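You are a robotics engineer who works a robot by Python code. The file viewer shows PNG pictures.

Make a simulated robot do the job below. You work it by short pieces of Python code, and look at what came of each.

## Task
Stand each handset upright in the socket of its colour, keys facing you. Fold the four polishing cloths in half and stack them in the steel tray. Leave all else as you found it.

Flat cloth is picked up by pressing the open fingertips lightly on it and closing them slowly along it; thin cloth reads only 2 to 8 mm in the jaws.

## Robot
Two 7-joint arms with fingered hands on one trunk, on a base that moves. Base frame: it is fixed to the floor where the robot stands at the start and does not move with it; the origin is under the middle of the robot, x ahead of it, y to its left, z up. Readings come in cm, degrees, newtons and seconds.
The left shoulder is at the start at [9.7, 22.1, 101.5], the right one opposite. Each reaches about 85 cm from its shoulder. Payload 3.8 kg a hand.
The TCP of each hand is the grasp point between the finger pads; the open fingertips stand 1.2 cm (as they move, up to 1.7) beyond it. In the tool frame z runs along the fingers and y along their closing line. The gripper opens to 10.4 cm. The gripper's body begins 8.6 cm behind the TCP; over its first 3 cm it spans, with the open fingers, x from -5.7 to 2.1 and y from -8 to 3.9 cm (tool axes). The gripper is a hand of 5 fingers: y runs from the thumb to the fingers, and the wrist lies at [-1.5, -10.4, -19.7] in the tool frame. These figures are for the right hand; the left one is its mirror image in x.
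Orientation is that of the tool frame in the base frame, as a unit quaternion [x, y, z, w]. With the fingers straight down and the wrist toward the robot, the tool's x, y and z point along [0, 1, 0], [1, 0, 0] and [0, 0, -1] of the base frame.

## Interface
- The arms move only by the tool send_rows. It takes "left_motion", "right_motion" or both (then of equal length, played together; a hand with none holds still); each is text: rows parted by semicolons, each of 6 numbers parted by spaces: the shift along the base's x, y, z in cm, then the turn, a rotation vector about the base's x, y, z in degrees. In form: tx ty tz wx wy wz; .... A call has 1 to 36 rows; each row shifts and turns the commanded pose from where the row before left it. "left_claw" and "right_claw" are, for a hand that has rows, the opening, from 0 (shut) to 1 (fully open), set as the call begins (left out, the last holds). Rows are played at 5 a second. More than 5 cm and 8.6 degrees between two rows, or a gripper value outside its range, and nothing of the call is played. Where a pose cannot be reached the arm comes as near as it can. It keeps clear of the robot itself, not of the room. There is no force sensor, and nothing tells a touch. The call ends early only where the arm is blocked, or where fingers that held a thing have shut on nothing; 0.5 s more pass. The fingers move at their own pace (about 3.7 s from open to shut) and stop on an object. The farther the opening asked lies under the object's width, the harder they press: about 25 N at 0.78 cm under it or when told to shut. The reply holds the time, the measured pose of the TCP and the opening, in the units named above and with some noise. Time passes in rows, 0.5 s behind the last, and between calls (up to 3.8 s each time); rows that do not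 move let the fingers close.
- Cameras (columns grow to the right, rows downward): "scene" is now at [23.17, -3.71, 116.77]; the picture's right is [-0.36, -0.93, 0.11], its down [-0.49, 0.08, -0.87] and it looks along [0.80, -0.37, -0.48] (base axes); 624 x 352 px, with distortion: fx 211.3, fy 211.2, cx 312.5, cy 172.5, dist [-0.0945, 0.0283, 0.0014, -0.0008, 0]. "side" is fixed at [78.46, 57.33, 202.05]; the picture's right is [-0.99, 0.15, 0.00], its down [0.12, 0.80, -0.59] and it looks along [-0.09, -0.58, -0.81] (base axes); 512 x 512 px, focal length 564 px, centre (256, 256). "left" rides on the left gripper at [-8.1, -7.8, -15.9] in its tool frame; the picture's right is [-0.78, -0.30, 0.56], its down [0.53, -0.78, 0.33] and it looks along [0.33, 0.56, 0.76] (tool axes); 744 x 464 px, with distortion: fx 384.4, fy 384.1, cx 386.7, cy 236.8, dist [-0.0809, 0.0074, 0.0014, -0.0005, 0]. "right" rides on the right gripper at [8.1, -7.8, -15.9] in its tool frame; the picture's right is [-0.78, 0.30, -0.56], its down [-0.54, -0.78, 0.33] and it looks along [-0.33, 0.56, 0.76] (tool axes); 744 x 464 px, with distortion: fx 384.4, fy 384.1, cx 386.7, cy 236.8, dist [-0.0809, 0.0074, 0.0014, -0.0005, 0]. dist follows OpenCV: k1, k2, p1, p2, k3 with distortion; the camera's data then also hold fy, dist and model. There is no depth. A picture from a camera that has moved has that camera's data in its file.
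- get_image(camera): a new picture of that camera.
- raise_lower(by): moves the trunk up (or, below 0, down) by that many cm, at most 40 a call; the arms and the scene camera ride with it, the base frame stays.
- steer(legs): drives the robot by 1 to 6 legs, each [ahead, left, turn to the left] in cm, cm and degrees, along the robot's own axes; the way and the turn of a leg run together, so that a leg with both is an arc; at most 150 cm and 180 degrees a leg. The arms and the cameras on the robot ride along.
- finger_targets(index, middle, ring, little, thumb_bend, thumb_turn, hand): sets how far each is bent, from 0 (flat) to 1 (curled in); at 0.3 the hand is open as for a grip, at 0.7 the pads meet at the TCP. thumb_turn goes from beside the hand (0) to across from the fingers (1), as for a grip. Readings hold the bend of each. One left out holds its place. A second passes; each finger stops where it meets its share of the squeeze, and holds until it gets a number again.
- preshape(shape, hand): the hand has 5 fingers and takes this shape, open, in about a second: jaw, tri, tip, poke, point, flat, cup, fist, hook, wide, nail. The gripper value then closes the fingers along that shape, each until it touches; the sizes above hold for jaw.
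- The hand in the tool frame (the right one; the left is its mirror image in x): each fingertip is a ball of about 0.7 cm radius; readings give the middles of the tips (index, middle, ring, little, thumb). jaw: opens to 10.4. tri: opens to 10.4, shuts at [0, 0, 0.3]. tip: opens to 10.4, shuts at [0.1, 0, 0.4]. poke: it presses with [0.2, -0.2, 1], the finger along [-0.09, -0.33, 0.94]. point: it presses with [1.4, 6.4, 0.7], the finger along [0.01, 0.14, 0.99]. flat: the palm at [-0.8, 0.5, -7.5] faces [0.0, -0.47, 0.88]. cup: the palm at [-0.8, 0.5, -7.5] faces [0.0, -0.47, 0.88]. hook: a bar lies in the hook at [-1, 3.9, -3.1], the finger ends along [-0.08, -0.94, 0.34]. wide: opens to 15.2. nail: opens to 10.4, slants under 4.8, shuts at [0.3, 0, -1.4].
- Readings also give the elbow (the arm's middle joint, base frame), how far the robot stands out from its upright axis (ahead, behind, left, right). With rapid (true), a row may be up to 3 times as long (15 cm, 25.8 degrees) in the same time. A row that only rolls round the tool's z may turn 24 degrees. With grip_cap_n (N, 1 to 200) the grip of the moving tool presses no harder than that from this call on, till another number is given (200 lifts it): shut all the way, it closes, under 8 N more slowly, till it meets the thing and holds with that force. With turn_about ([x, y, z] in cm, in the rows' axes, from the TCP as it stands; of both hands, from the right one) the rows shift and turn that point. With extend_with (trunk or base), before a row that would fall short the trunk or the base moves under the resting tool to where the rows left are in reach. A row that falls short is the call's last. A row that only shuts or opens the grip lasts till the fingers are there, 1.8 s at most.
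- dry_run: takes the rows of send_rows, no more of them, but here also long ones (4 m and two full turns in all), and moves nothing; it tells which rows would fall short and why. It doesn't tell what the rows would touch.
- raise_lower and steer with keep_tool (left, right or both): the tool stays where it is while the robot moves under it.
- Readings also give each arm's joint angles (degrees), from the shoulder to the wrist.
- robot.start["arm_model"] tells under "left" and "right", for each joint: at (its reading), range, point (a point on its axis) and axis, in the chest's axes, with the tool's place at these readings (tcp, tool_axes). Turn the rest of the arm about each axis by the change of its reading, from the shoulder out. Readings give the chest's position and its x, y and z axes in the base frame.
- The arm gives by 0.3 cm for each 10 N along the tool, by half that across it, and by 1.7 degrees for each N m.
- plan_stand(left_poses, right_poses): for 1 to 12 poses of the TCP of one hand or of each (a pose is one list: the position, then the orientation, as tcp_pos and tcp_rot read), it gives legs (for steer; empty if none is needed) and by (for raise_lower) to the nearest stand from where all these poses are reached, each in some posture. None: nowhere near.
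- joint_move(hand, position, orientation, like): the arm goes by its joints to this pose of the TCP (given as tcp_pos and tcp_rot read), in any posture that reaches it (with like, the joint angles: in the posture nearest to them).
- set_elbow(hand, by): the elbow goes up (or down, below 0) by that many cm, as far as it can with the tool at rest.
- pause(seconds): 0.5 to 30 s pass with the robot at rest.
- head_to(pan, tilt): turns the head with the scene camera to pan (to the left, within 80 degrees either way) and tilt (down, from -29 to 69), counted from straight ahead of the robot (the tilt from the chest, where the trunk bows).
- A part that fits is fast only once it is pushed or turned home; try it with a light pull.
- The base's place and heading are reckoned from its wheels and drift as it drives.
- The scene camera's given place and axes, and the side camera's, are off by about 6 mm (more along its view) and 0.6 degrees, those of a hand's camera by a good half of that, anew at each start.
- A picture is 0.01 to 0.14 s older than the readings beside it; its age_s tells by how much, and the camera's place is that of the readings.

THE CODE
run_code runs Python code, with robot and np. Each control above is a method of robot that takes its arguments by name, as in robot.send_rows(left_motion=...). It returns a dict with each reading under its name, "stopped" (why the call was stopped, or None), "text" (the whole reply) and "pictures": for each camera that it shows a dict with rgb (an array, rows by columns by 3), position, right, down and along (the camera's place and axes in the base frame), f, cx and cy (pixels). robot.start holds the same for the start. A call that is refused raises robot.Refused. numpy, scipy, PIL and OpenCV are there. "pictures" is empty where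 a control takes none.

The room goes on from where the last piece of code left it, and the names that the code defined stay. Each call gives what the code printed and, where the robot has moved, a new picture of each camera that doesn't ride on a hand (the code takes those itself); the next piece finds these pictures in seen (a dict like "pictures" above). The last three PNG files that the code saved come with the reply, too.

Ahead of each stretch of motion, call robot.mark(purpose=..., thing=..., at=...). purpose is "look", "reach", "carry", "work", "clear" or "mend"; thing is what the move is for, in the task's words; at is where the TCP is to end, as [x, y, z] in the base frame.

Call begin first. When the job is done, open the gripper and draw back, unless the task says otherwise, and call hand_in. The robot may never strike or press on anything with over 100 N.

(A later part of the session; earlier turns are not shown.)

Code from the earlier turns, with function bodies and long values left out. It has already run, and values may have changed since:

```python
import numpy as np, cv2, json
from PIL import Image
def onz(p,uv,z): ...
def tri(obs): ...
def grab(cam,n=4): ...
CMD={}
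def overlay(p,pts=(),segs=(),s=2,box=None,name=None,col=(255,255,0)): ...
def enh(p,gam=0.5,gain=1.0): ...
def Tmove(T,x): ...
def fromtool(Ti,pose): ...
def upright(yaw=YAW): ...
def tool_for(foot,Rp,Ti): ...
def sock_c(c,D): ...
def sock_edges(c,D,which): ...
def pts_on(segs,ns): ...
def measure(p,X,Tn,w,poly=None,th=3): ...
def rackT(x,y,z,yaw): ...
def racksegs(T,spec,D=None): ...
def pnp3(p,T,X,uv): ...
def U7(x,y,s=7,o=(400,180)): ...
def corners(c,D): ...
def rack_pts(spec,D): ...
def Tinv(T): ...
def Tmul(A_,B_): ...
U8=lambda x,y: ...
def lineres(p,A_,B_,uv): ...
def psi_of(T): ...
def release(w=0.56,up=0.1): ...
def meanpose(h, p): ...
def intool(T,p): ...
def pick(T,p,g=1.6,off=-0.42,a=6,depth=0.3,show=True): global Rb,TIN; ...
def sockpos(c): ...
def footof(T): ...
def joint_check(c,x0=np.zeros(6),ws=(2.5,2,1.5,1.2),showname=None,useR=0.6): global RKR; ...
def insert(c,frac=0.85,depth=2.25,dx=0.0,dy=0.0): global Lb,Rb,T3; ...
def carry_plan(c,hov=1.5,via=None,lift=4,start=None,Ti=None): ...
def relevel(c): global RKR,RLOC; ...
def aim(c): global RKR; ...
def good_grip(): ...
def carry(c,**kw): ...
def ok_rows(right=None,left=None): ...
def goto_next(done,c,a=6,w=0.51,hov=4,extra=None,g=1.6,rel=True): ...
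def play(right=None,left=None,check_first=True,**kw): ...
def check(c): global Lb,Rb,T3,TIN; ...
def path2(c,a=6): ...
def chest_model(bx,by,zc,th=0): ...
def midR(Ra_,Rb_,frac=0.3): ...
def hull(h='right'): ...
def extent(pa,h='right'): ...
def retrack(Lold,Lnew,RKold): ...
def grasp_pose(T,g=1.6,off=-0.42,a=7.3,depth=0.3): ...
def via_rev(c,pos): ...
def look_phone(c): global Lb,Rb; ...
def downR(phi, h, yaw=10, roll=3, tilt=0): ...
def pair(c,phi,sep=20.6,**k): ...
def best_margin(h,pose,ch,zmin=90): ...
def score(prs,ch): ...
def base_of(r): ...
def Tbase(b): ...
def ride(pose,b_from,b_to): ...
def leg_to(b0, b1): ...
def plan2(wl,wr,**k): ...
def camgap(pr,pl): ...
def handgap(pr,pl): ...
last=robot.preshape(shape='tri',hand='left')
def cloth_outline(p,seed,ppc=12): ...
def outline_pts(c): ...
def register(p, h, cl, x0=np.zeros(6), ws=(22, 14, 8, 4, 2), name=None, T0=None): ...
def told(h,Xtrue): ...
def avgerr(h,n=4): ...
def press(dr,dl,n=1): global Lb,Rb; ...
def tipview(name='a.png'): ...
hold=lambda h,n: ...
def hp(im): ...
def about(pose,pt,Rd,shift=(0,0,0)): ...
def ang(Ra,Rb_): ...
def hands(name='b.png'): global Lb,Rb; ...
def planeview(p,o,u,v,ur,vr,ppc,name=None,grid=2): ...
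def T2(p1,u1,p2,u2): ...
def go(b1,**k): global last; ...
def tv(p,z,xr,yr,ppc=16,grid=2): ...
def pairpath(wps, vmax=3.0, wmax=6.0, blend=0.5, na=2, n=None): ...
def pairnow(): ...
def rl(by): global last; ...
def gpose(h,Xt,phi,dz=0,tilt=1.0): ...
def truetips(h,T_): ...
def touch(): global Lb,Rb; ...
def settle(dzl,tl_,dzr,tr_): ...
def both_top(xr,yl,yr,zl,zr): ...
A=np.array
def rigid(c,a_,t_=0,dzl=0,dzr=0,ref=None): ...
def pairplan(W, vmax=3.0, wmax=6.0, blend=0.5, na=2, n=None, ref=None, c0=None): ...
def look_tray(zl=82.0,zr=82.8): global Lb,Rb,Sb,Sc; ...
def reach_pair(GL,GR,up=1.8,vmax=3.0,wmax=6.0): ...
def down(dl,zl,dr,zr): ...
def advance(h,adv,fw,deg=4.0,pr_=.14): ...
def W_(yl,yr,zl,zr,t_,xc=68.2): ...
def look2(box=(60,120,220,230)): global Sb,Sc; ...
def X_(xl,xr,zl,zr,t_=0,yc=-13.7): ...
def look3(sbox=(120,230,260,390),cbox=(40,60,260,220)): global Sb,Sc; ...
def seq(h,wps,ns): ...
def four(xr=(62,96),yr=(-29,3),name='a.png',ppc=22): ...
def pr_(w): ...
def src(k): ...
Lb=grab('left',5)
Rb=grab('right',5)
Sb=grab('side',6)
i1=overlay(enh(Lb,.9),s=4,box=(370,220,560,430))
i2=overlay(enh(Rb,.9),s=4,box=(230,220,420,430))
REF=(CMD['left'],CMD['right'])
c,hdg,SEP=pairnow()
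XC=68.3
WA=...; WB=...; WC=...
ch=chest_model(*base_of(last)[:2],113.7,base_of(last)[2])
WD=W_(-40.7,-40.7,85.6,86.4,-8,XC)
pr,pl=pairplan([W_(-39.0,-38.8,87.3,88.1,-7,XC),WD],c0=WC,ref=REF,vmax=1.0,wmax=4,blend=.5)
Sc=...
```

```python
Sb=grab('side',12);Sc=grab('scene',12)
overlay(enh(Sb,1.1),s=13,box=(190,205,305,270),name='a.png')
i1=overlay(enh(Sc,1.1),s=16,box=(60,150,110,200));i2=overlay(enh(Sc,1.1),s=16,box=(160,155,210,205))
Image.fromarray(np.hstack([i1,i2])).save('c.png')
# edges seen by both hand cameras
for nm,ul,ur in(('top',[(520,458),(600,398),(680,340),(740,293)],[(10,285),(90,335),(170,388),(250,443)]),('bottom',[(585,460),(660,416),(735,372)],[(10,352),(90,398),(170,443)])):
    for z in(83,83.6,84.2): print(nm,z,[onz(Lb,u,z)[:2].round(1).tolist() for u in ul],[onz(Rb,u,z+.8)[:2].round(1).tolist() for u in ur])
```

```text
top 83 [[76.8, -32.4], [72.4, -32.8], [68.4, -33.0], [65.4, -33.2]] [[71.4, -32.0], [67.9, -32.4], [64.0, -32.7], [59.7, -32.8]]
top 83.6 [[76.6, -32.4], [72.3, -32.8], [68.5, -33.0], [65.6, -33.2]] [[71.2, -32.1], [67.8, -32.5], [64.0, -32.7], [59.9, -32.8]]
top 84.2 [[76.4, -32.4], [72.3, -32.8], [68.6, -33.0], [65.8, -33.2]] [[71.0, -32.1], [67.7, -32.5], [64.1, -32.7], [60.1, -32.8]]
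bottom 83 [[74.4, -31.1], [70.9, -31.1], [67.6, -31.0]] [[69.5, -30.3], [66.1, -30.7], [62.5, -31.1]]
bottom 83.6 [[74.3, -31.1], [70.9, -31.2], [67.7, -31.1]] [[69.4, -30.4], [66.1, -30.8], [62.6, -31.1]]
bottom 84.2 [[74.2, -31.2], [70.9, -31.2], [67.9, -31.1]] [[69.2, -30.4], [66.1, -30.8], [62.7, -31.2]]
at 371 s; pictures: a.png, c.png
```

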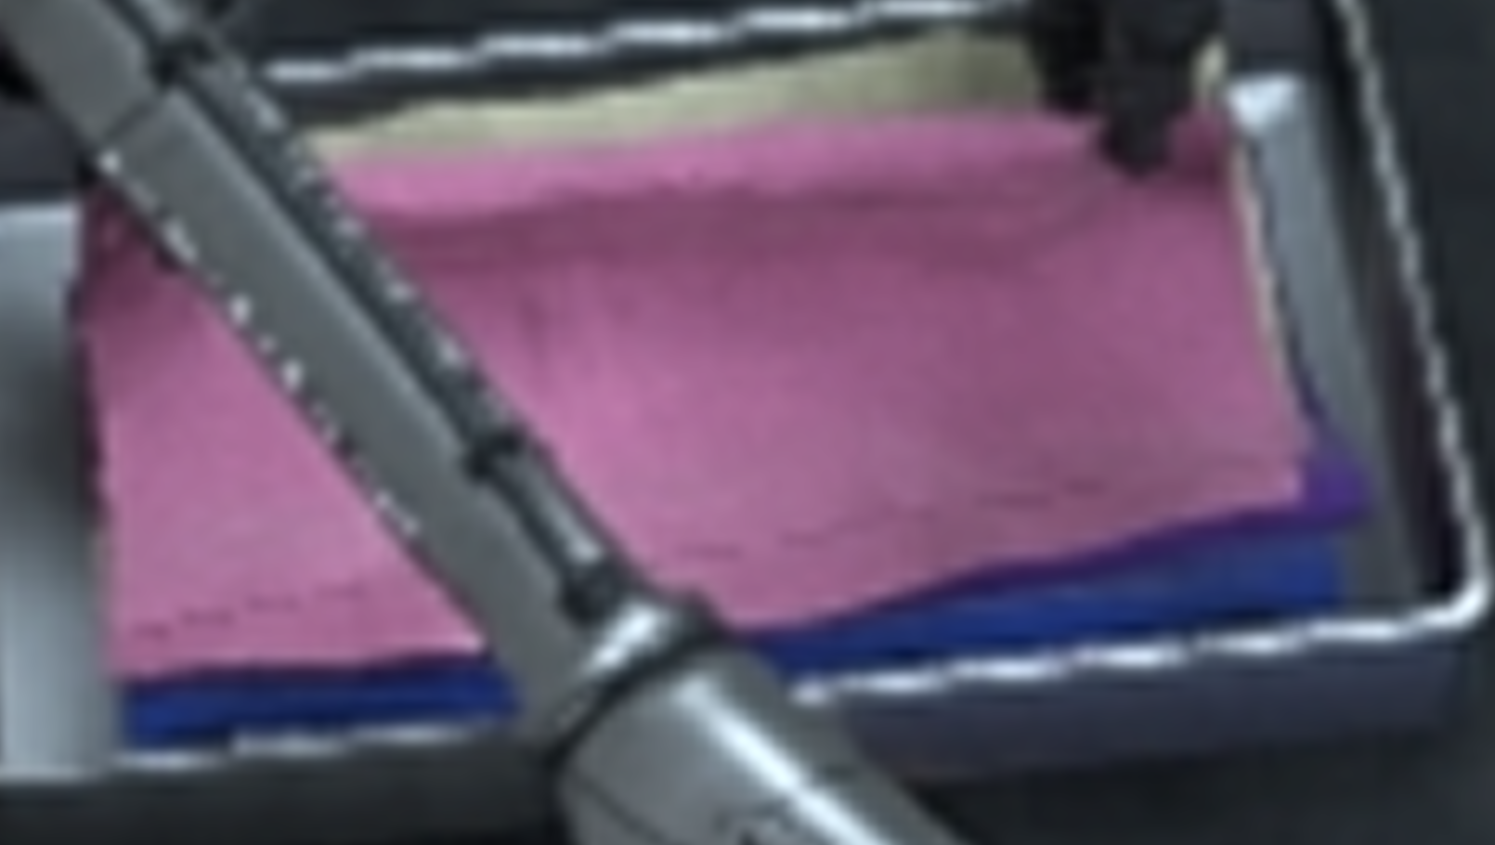

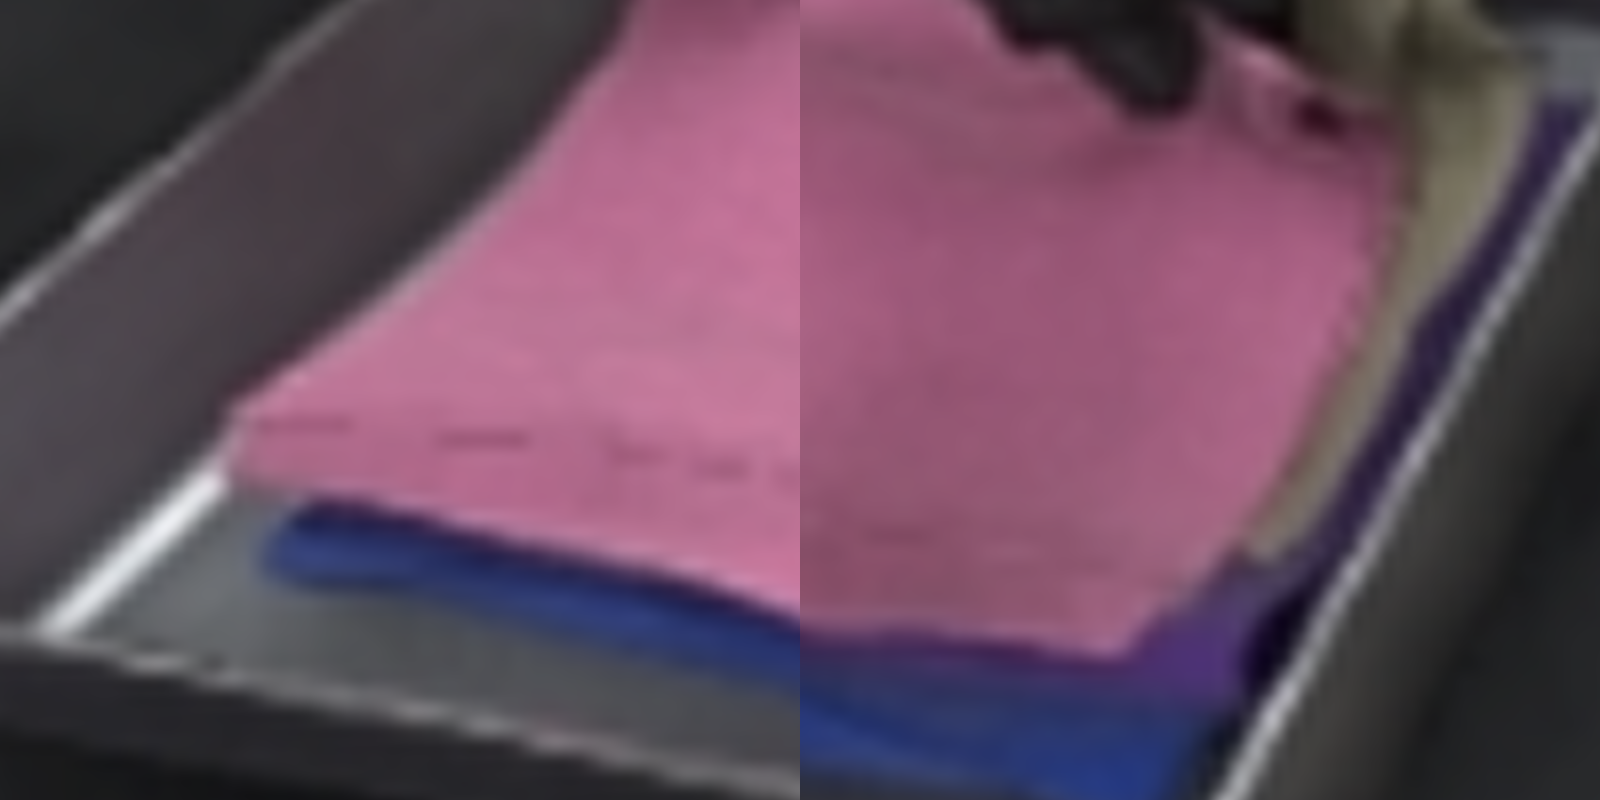

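```python
L0,R0=CMD['left'],CMD['right']
dy=[.15,.35,.55,.75,.9,1.0,1.0,.8,.3,-.6,-1.6,-2.4,-2.8];dz=[.1,.3,.55,.85,1.3,2.0,3.1,4.6,6.4,8.2,9.7,10.7,11.2]
pl=[(L0[0]+[0,-a*.8,b],L0[1]) for a,b in zip(dy,dz)];pr=[(R0[0]+[0,-a*.8,b+min(b,.3)],R0[1]) for a,b in zip(dy,dz)]
robot.mark(purpose='clear',thing='pink polishing cloth',at=[round(float(v),1) for v in pr[-1][0]])
play(pr,pl,rc=.36,lc=.36);look_tray(83.6,84.4);Sc=grab('scene',10);overlay(enh(Sc,.9),s=8,box=(20,110,220,230),name='c.png')
```

```text
t=374.4 right 13 rows; at [58.81, -38.65, 97.89] err [ 0.04 -0.13 -0.01] [-0.2  0.3 -0.1] open 3.77 q [ 126.   24. -111.  105.   81.  -88.  118.]
t=374.4 left 13 rows; at [77.84, -38.48, 96.79] err [ 0.01 -0.08 -0.01] [ 0.1  0.2 -0.2] open 3.81 q [ 77.  10. -31.  58.  56. -89. -30.]
at 374 s; pictures: scene, side, b.png, a.png, c.png
```

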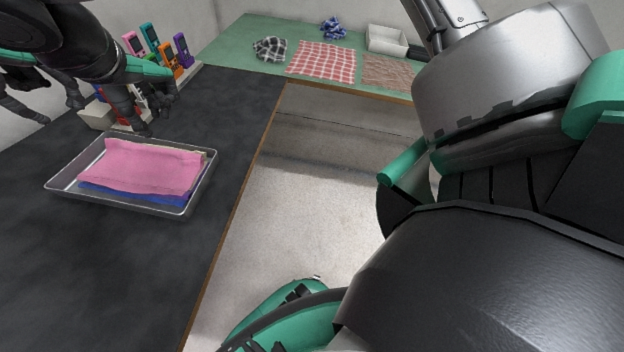

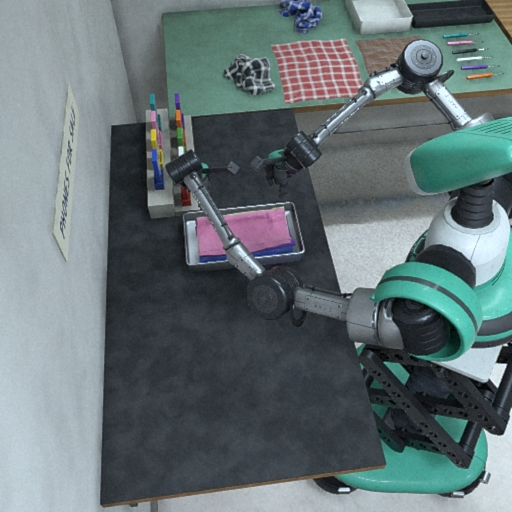

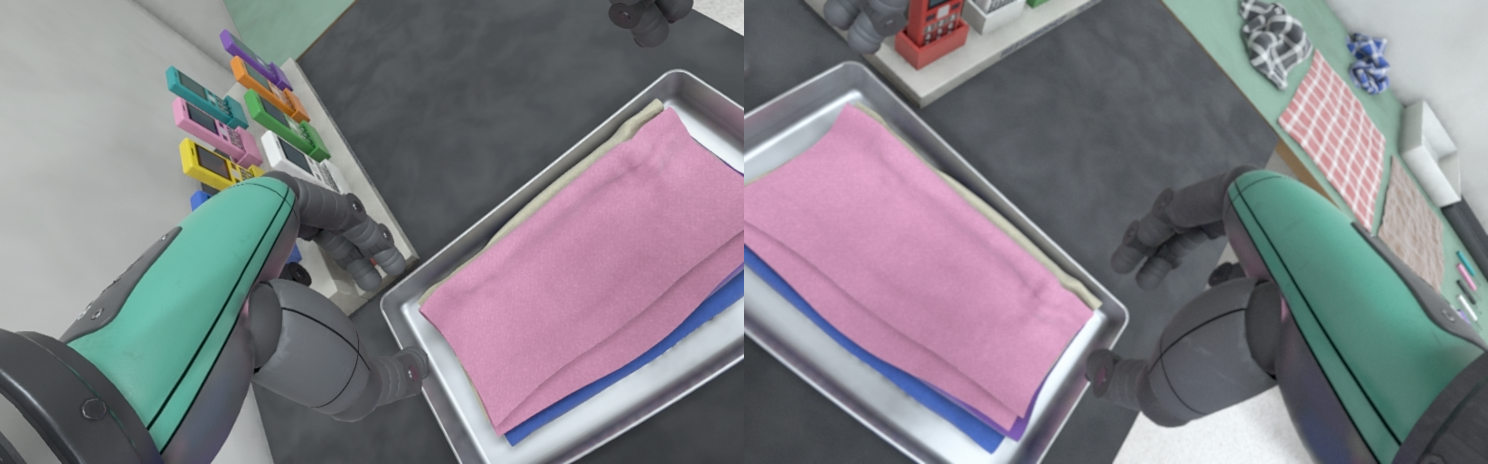

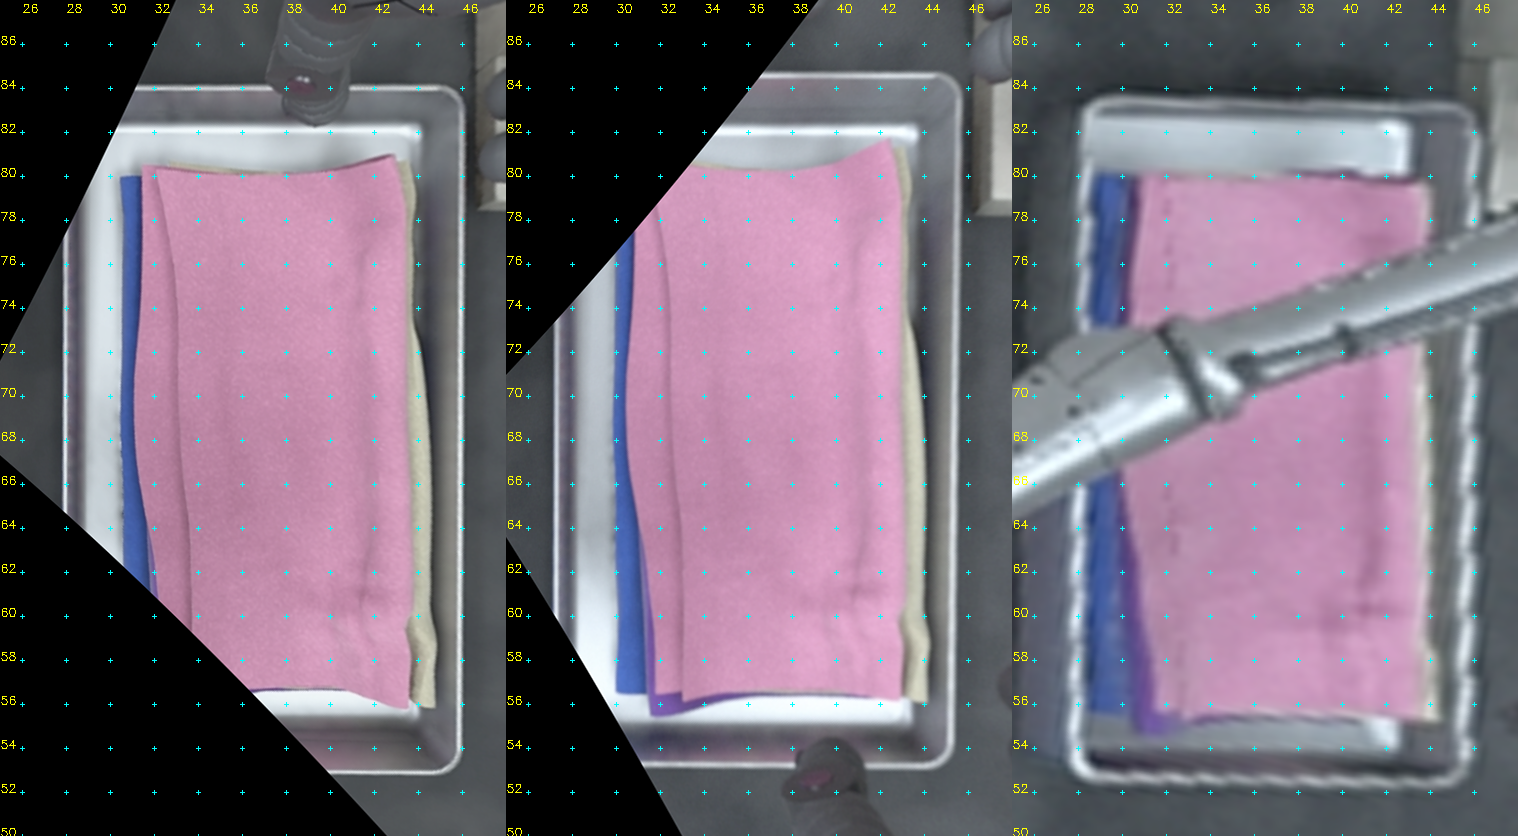

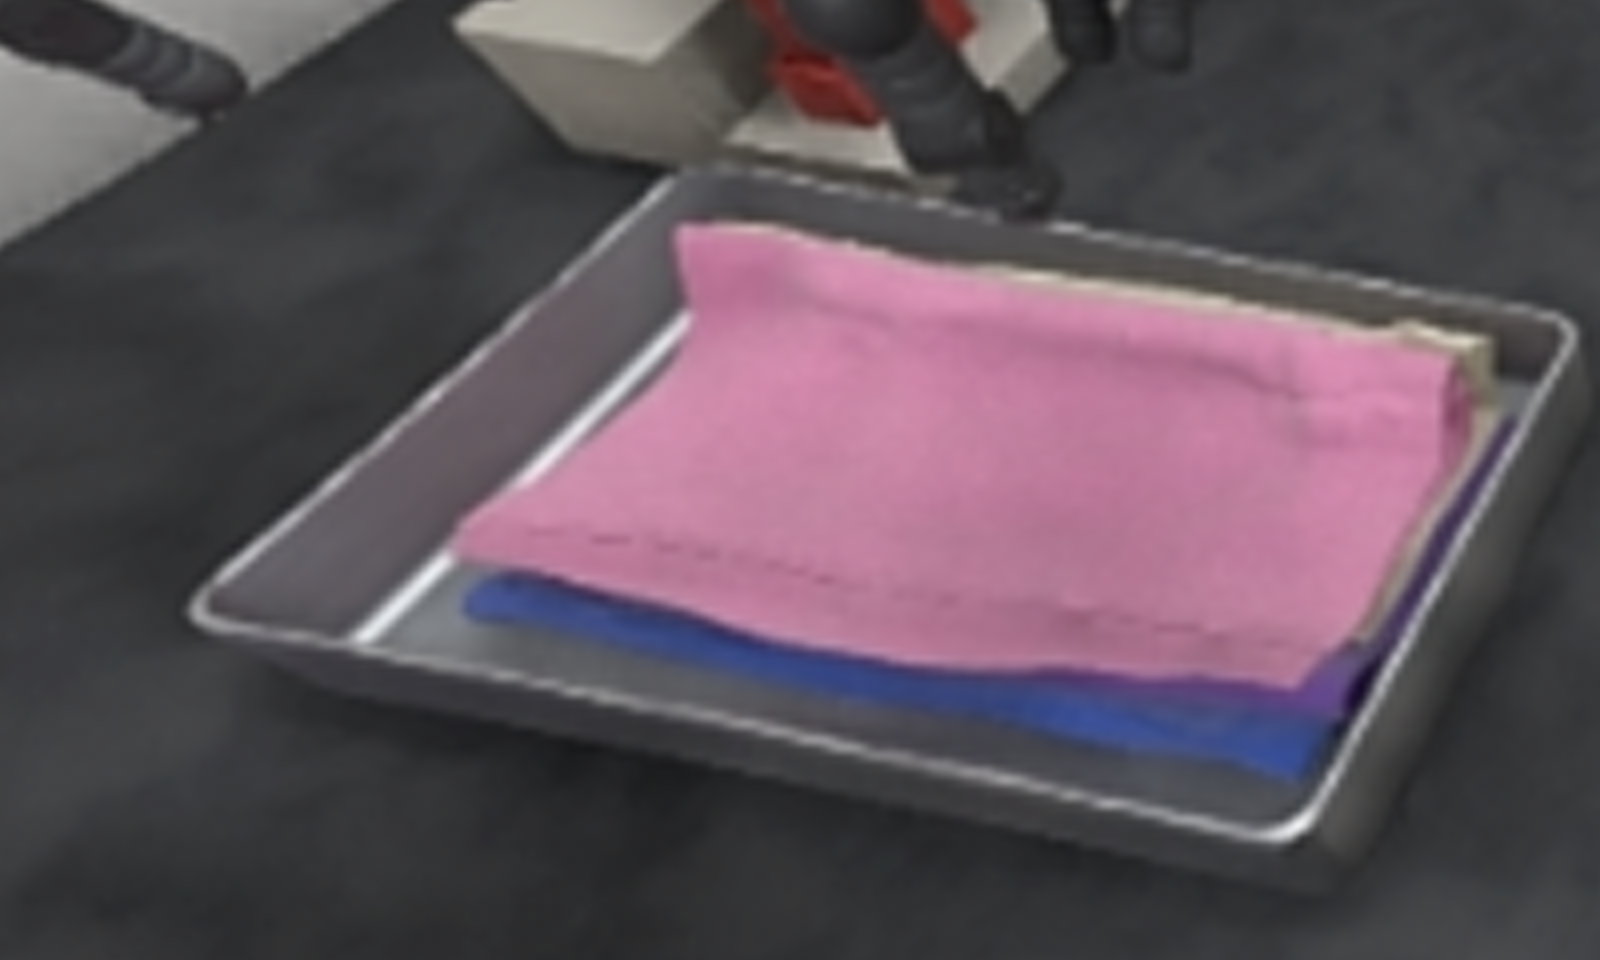

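```python
Lb=grab('left',4);Rb=grab('right',4)
print('fold L',tri([(Lb,(420,310)),(Sc,(105,138.5))]),tri([(Rb,(106,104)),(Sc,(105,138.5))]))
print('fold R',tri([(Lb,(672,106)),(Sc,(201.5,154.4))]),tri([(Rb,(350,310)),(Sc,(201.5,154.4))]))
print('edge L',tri([(Lb,(498,434)),(Sc,(20+452/8,110+558/8))]),'edge R',tri([(Rb,(265,433)),(Sc,(20+1297/8,110+688/8))]))
print('blue L',tri([(Lb,(512,446)),(Sc,(20+465/8,110+606/8))]),'blue R',tri([(Rb,(248,454)),(Sc,(20+1300/8,110+775/8))]))
i1=overlay(enh(Lb,1.1),s=2.1,box=(370,60,744,464));i2=overlay(enh(Rb,1.1),s=2.1,box=(0,60,400,464))
Image.fromarray(np.hstack([i1,i2])).save('b.png')
overlay(enh(Sc,1.1),s=20,box=(165,140,225,210),name='c.png')
```

```text
fold L (array([ 80.08, -41.47,  86.11]), [array([1.1, 3. ]), array([ 0.7, -0.8])]) (array([ 80.97, -41.89,  85.39]), [array([-2.6,  0.8]), array([ 0.7, -0.5])])
fold R (array([ 56.3 , -42.83,  84.75]), [array([0.5, 0.9]), array([ 0.1, -0.3])]) (array([ 56.4 , -42.94,  84.6 ]), [array([-0.8,  0.5]), array([ 0.2, -0.3])])
edge L (array([ 80.7 , -31.17,  83.2 ]), [array([1.1, 6.5]), array([ 2.3, -1.2])]) edge R (array([ 56.05, -31.82,  83.51]), [array([ 1.1, -0.8]), array([-0.3,  0.3])])
blue L (array([ 80.52, -30.15,  82.14]), [array([0.7, 4.5]), array([ 1.6, -0.9])]) blue R (array([ 55.74, -30.05,  81.87]), [array([ 1.2, -0.8]), array([-0.3,  0.4])])
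at 374 s; pictures: b.png, c.png
```

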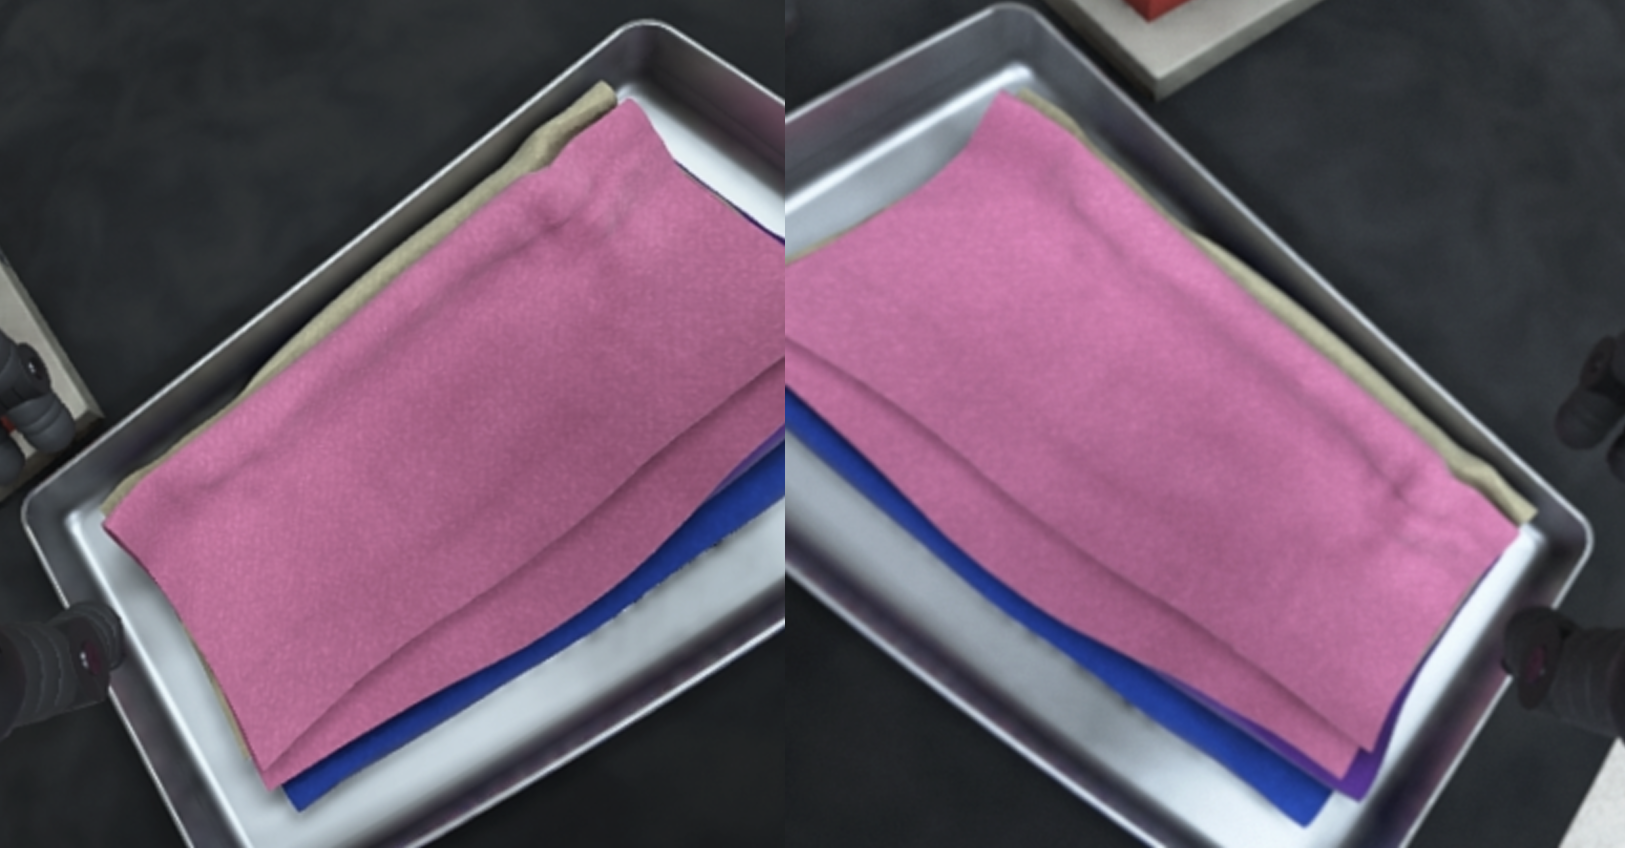

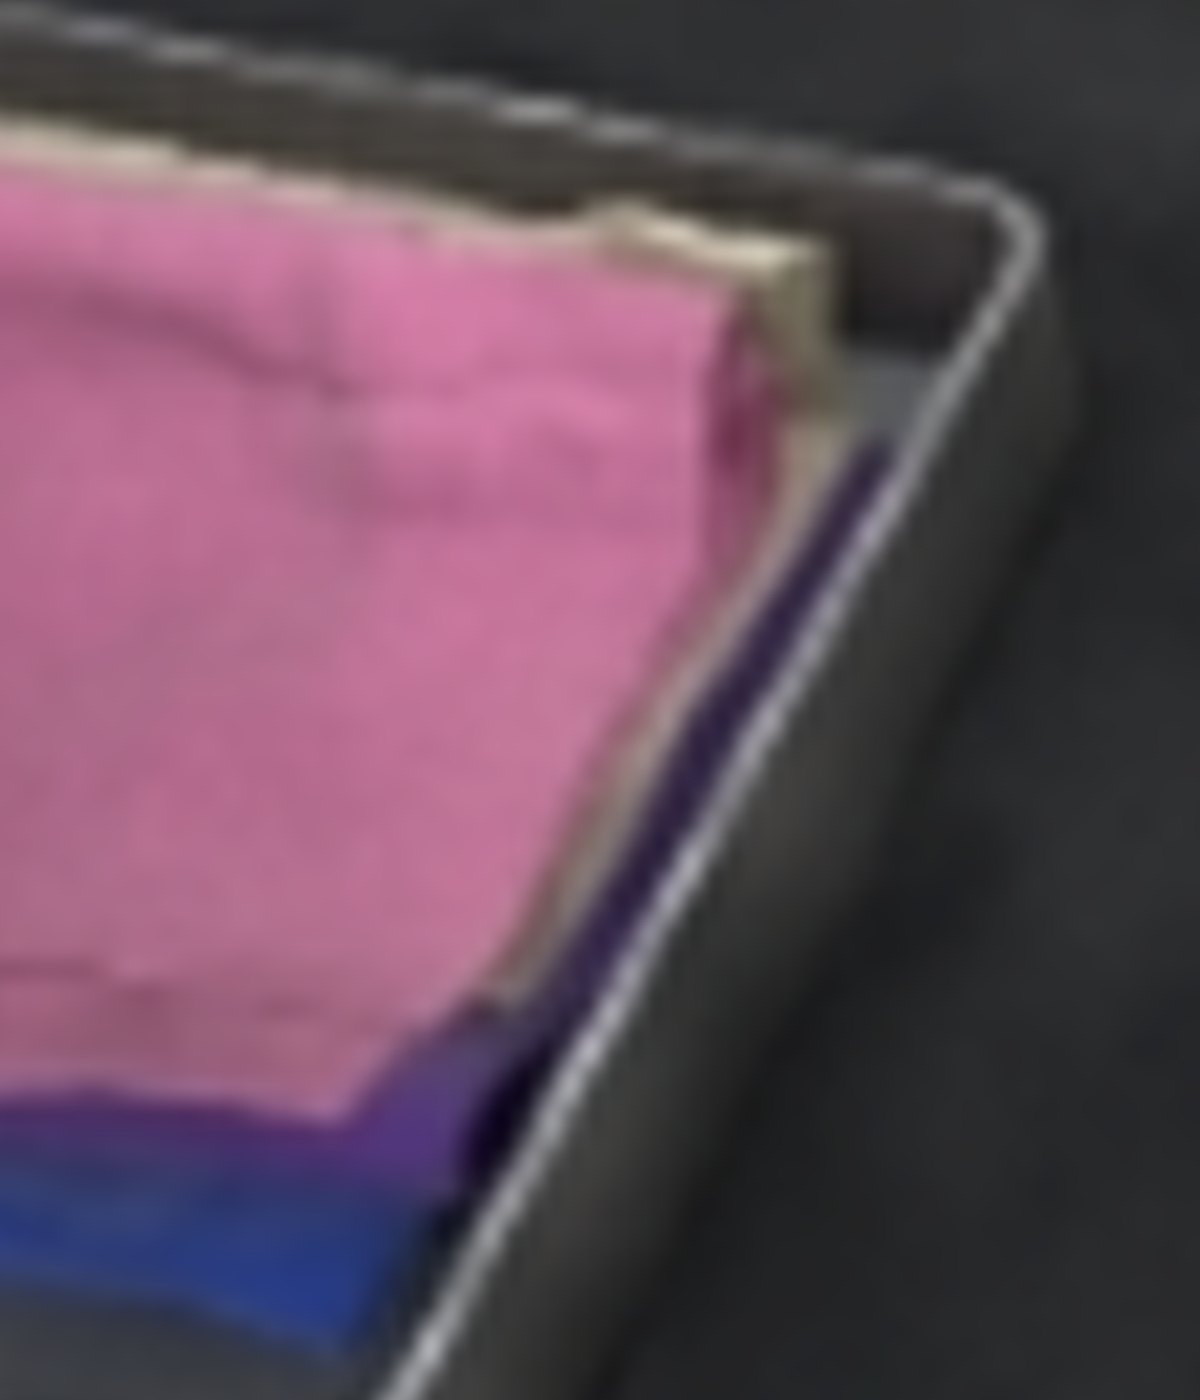

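```python
L0,R0=CMD['left'],CMD['right']
pr,pl=plan2([(L0[0]+[-5,17,6],None)],[(R0[0]+[-5,11,6],None)],vmax=2.0)
print(len(pr),camgap(pr,pl))
if camgap(pr,pl)>6 and ok_rows(pr,pl):
    robot.mark(purpose='clear',thing='polishing cloths in the steel tray',at=[round(float(v),1) for v in pr[-1][0]])
    play(pr,pl,rc=1,lc=1)
    hands();Sb=grab('side',8);Sc=grab('scene',8)
    overlay(enh(Sc,.9),s=6,box=(20,10,250,230),name='c.png');overlay(enh(Sb,.9),s=6,box=(120,80,320,280),name='a.png')
    print(last['text'])
```

```text
12 6.353499591092889
t=377.1 right 12 rows; at [53.86, -27.66, 103.85] err [ 0.09 -0.14 -0.05] [-0.3  0.3 -0.1] open 9.72 q [ 135.   18. -101.  115.   95.  -98.  131.]
t=377.1 left 12 rows; at [72.81, -21.45, 102.79] err [-0.02 -0.05 -0.01] [-0.1  0.2 -0.2] open 10.34 q [  65.   40.  -26.  103.   78. -100.  -12.]
time: 377.1
left_tcp_pos: [72.81, -21.45, 102.79]
left_tcp_rot: [0.998, -0.061, -0.013, -0.032]
left_opening: 10.34
left_shape: tri
left_bend: [0.3, 0.3, 0.95, 0.96, 0.3, 0.97]
left_fingertips: [[-0.9, 5.8, 0.3], [0.78, 5.96, 0.42], [2.54, -0.7, -5.54], [3.68, -0.77, -6.16], [0.01, -6.02, 0.19]]
left_joint angles: [65.1, 39.7, -26.4, 103.0, 78.5, -99.7, -12.1]
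left_elbow: [68.6, 11.69, 102.2]
right_tcp_pos: [53.86, -27.66, 103.85]
right_tcp_rot: [0.994, 0.101, 0.014, -0.031]
right_opening: 9.72
right_shape: tri
right_bend: [0.31, 0.3, 0.95, 0.96, 0.34, 0.97]
right_fingertips: [[0.95, 5.7, 0.3], [-0.92, 5.87, 0.46], [-2.45, -0.79, -5.56], [-3.62, -0.81, -6.09], [-0.03, -5.92, 0.15]]
right_joint angles: [135.2, 17.9, -100.6, 114.9, 95.2, -98.3, 130.6]
right_elbow: [27.31, -42.5, 129.49]
left joints allow a turn about the tool's z of: [120.0, -200.0]
right joints allow a turn about the tool's z of: [80.0, -280.0]
trunk travel left (down, up): [-21.1, 24.6]
robot x, y, heading: [22.95, -2.01, -39.6]
stands out: [58.0, 39.0, 48.0, 35.0]
chest position: [24.27, -3.1, 113.66]
chest axes: [[0.7603, -0.6297, -0.1595], [0.6379, 0.7701, -0.0001], [0.123, -0.1017, 0.9872]]
head pan, tilt: [-42.0, 47.9]
at 379 s; pictures: scene, side, b.png, c.png, a.png
```

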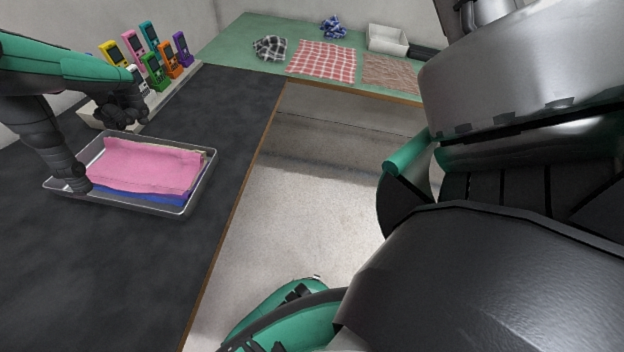

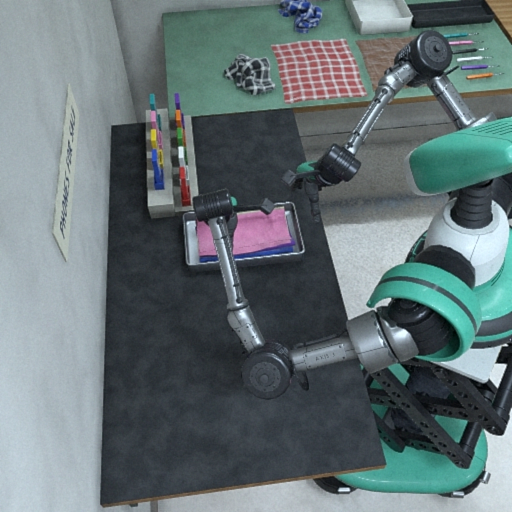

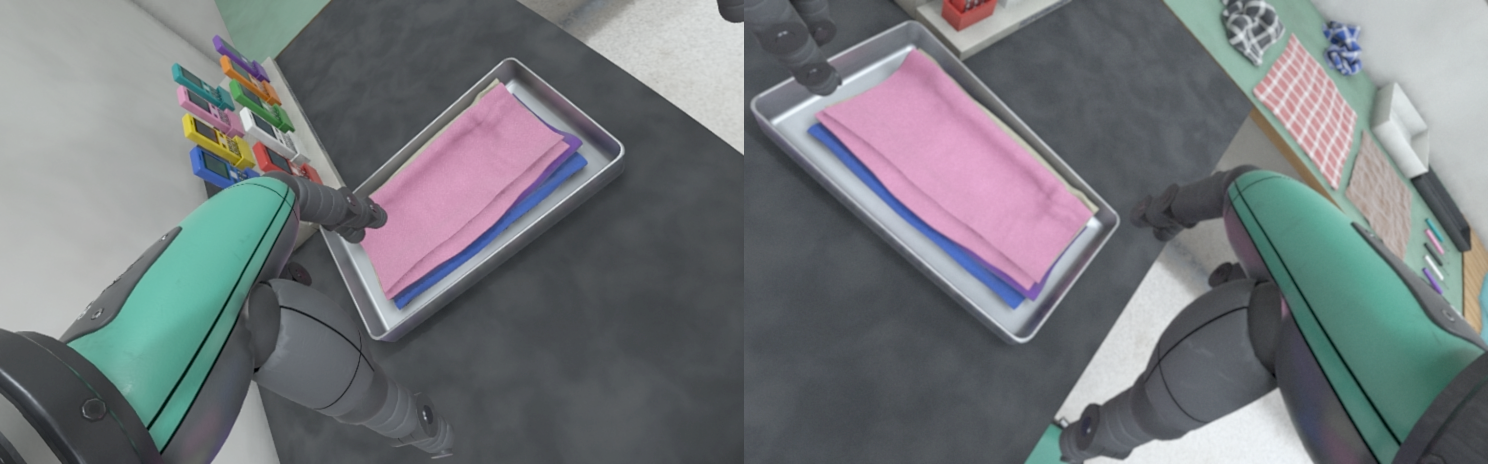

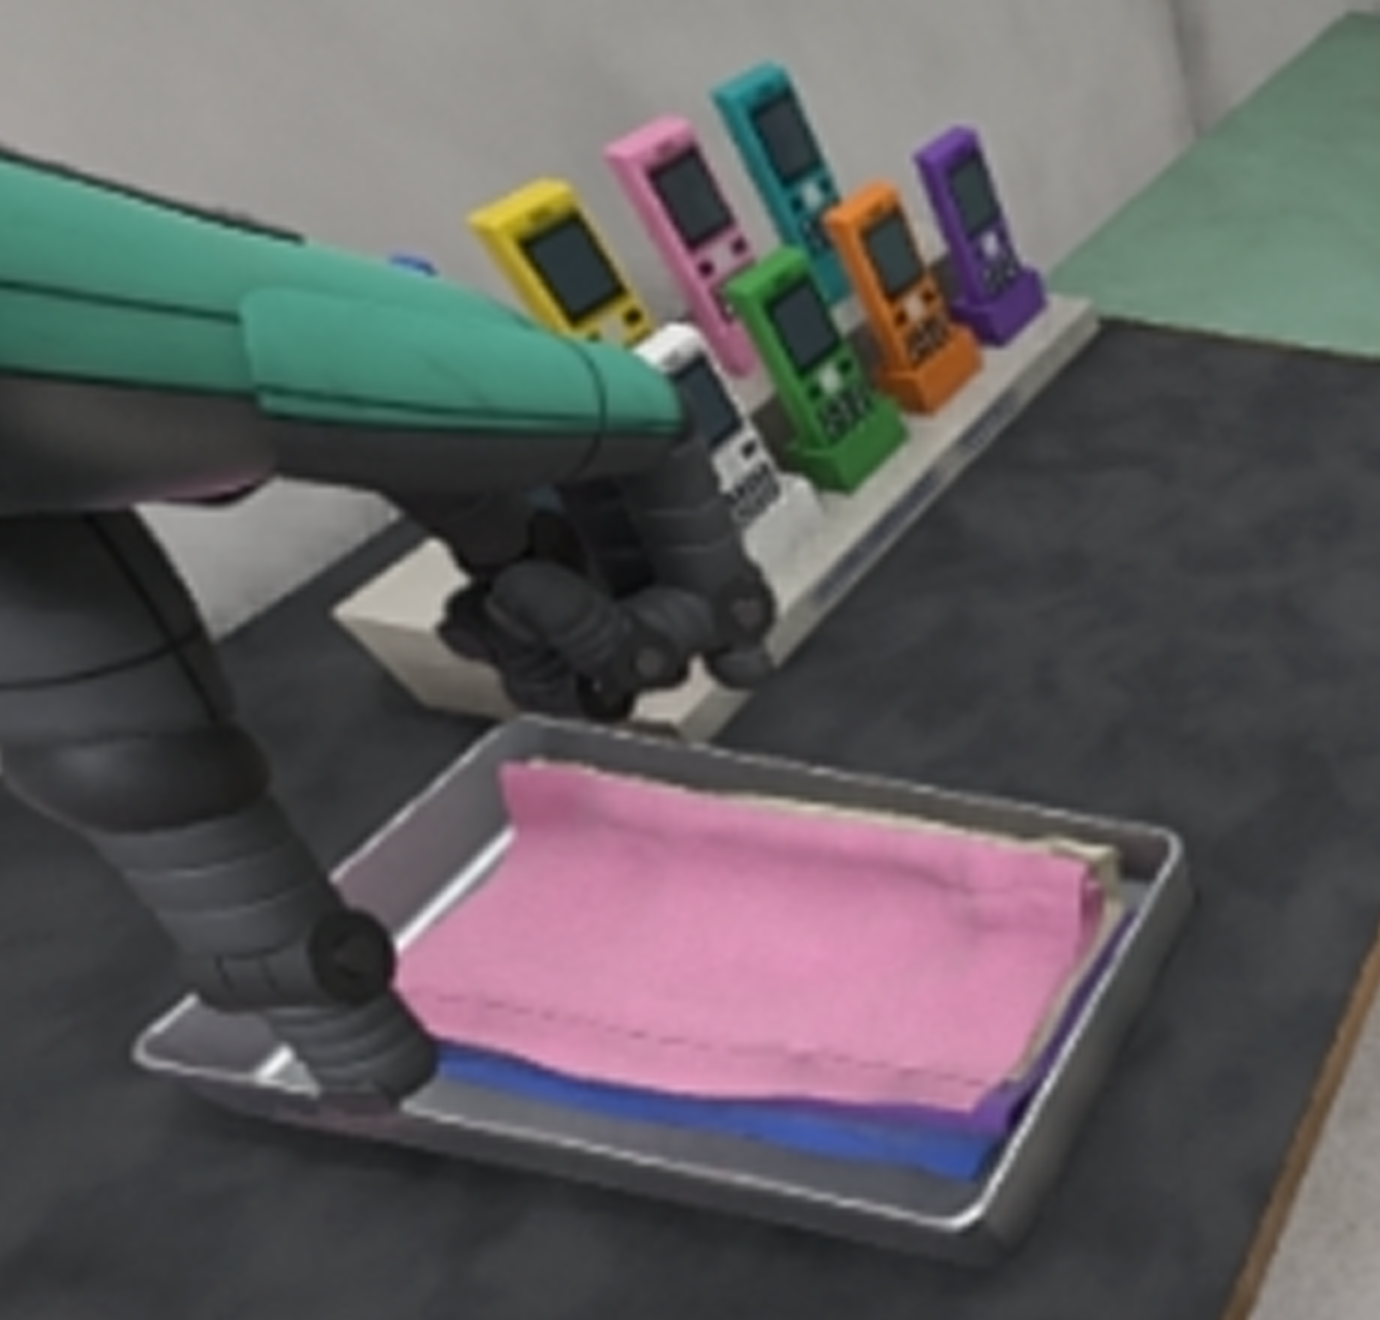

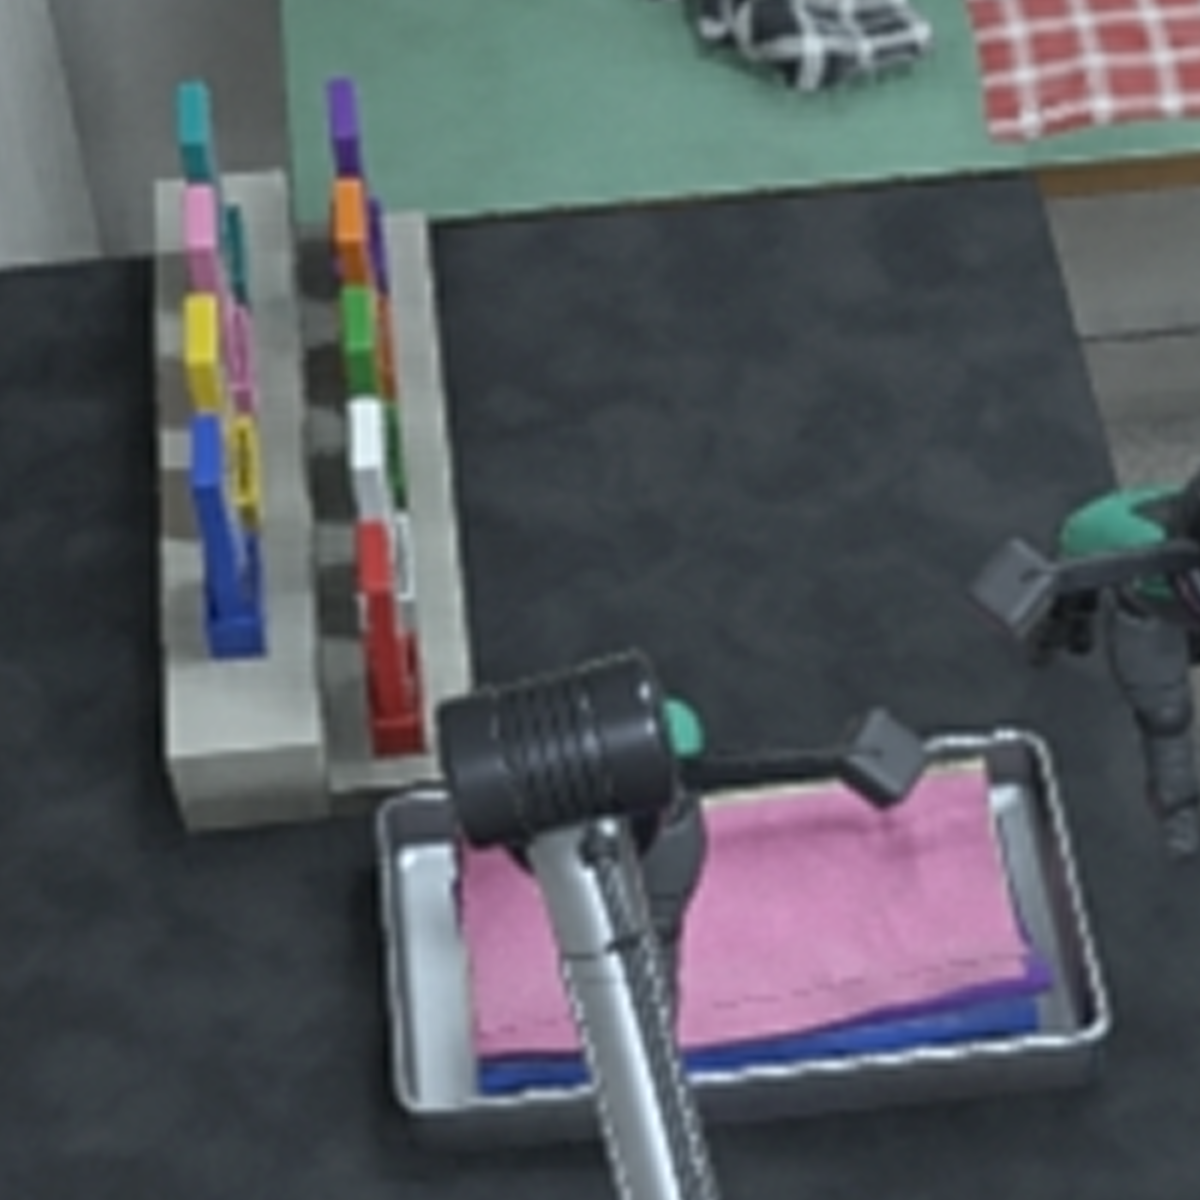

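```python
s0=robot.start['pictures']['side']['rgb']
Image.fromarray(np.hstack([np.asarray(s0).astype(np.uint8),np.clip(Sb['rgb'],0,255).astype(np.uint8)])).resize((1740,870),Image.LANCZOS).save('a.png')
```

```text
at 379 s; pictures: a.png
```

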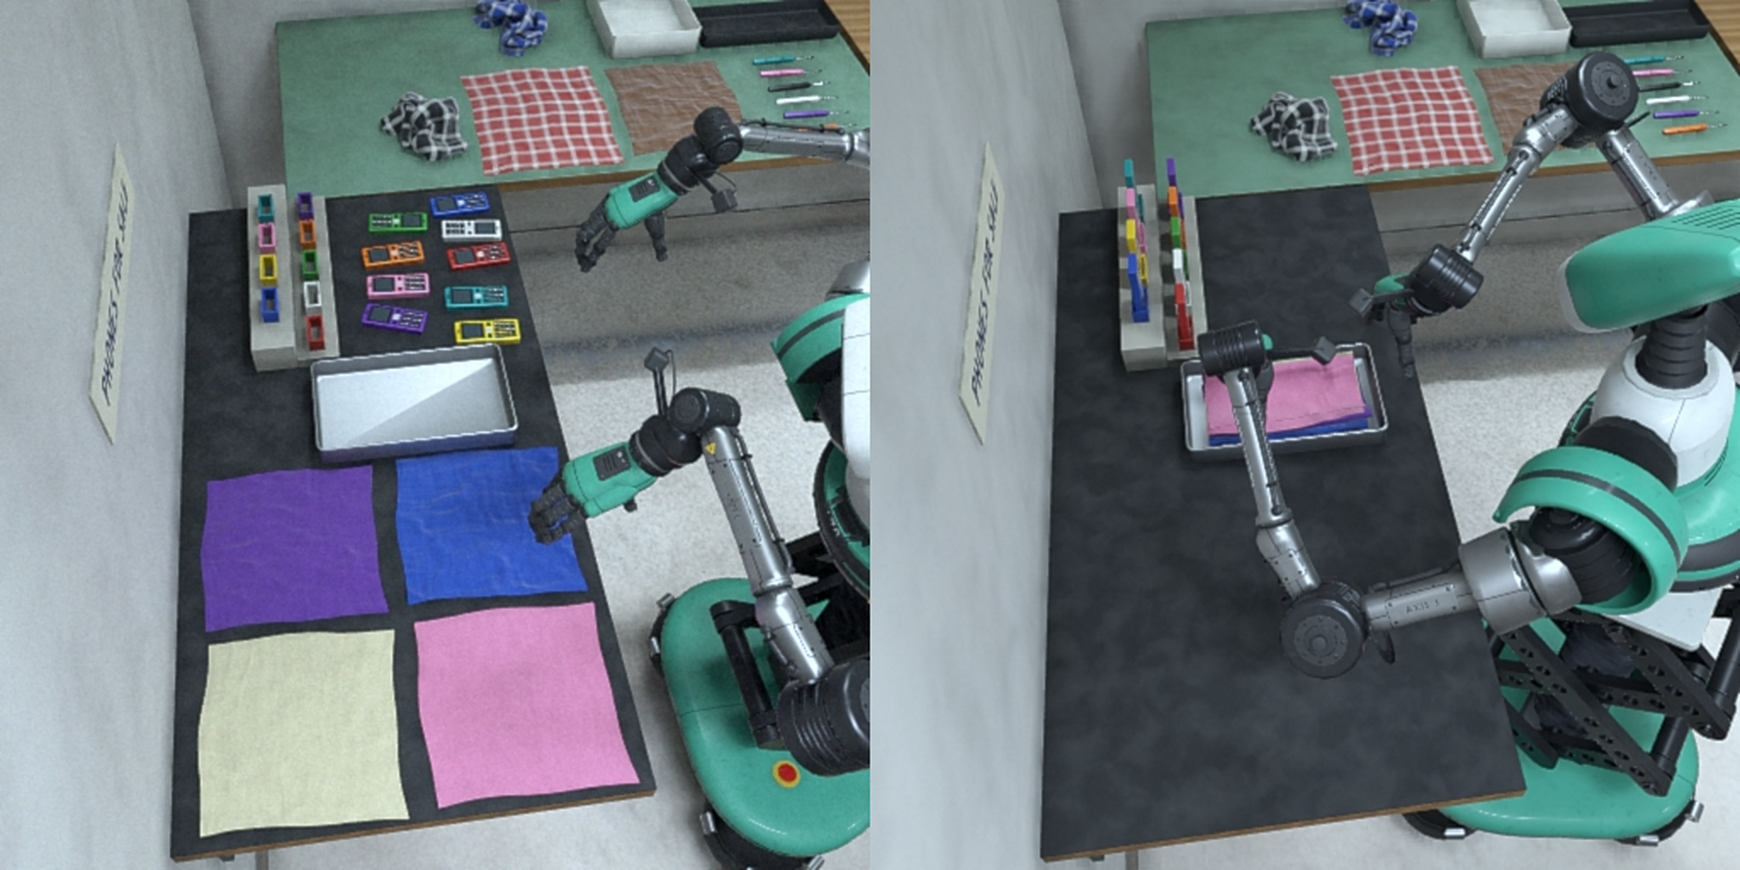

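Request:
hand_in()

```text
Handed in.
```

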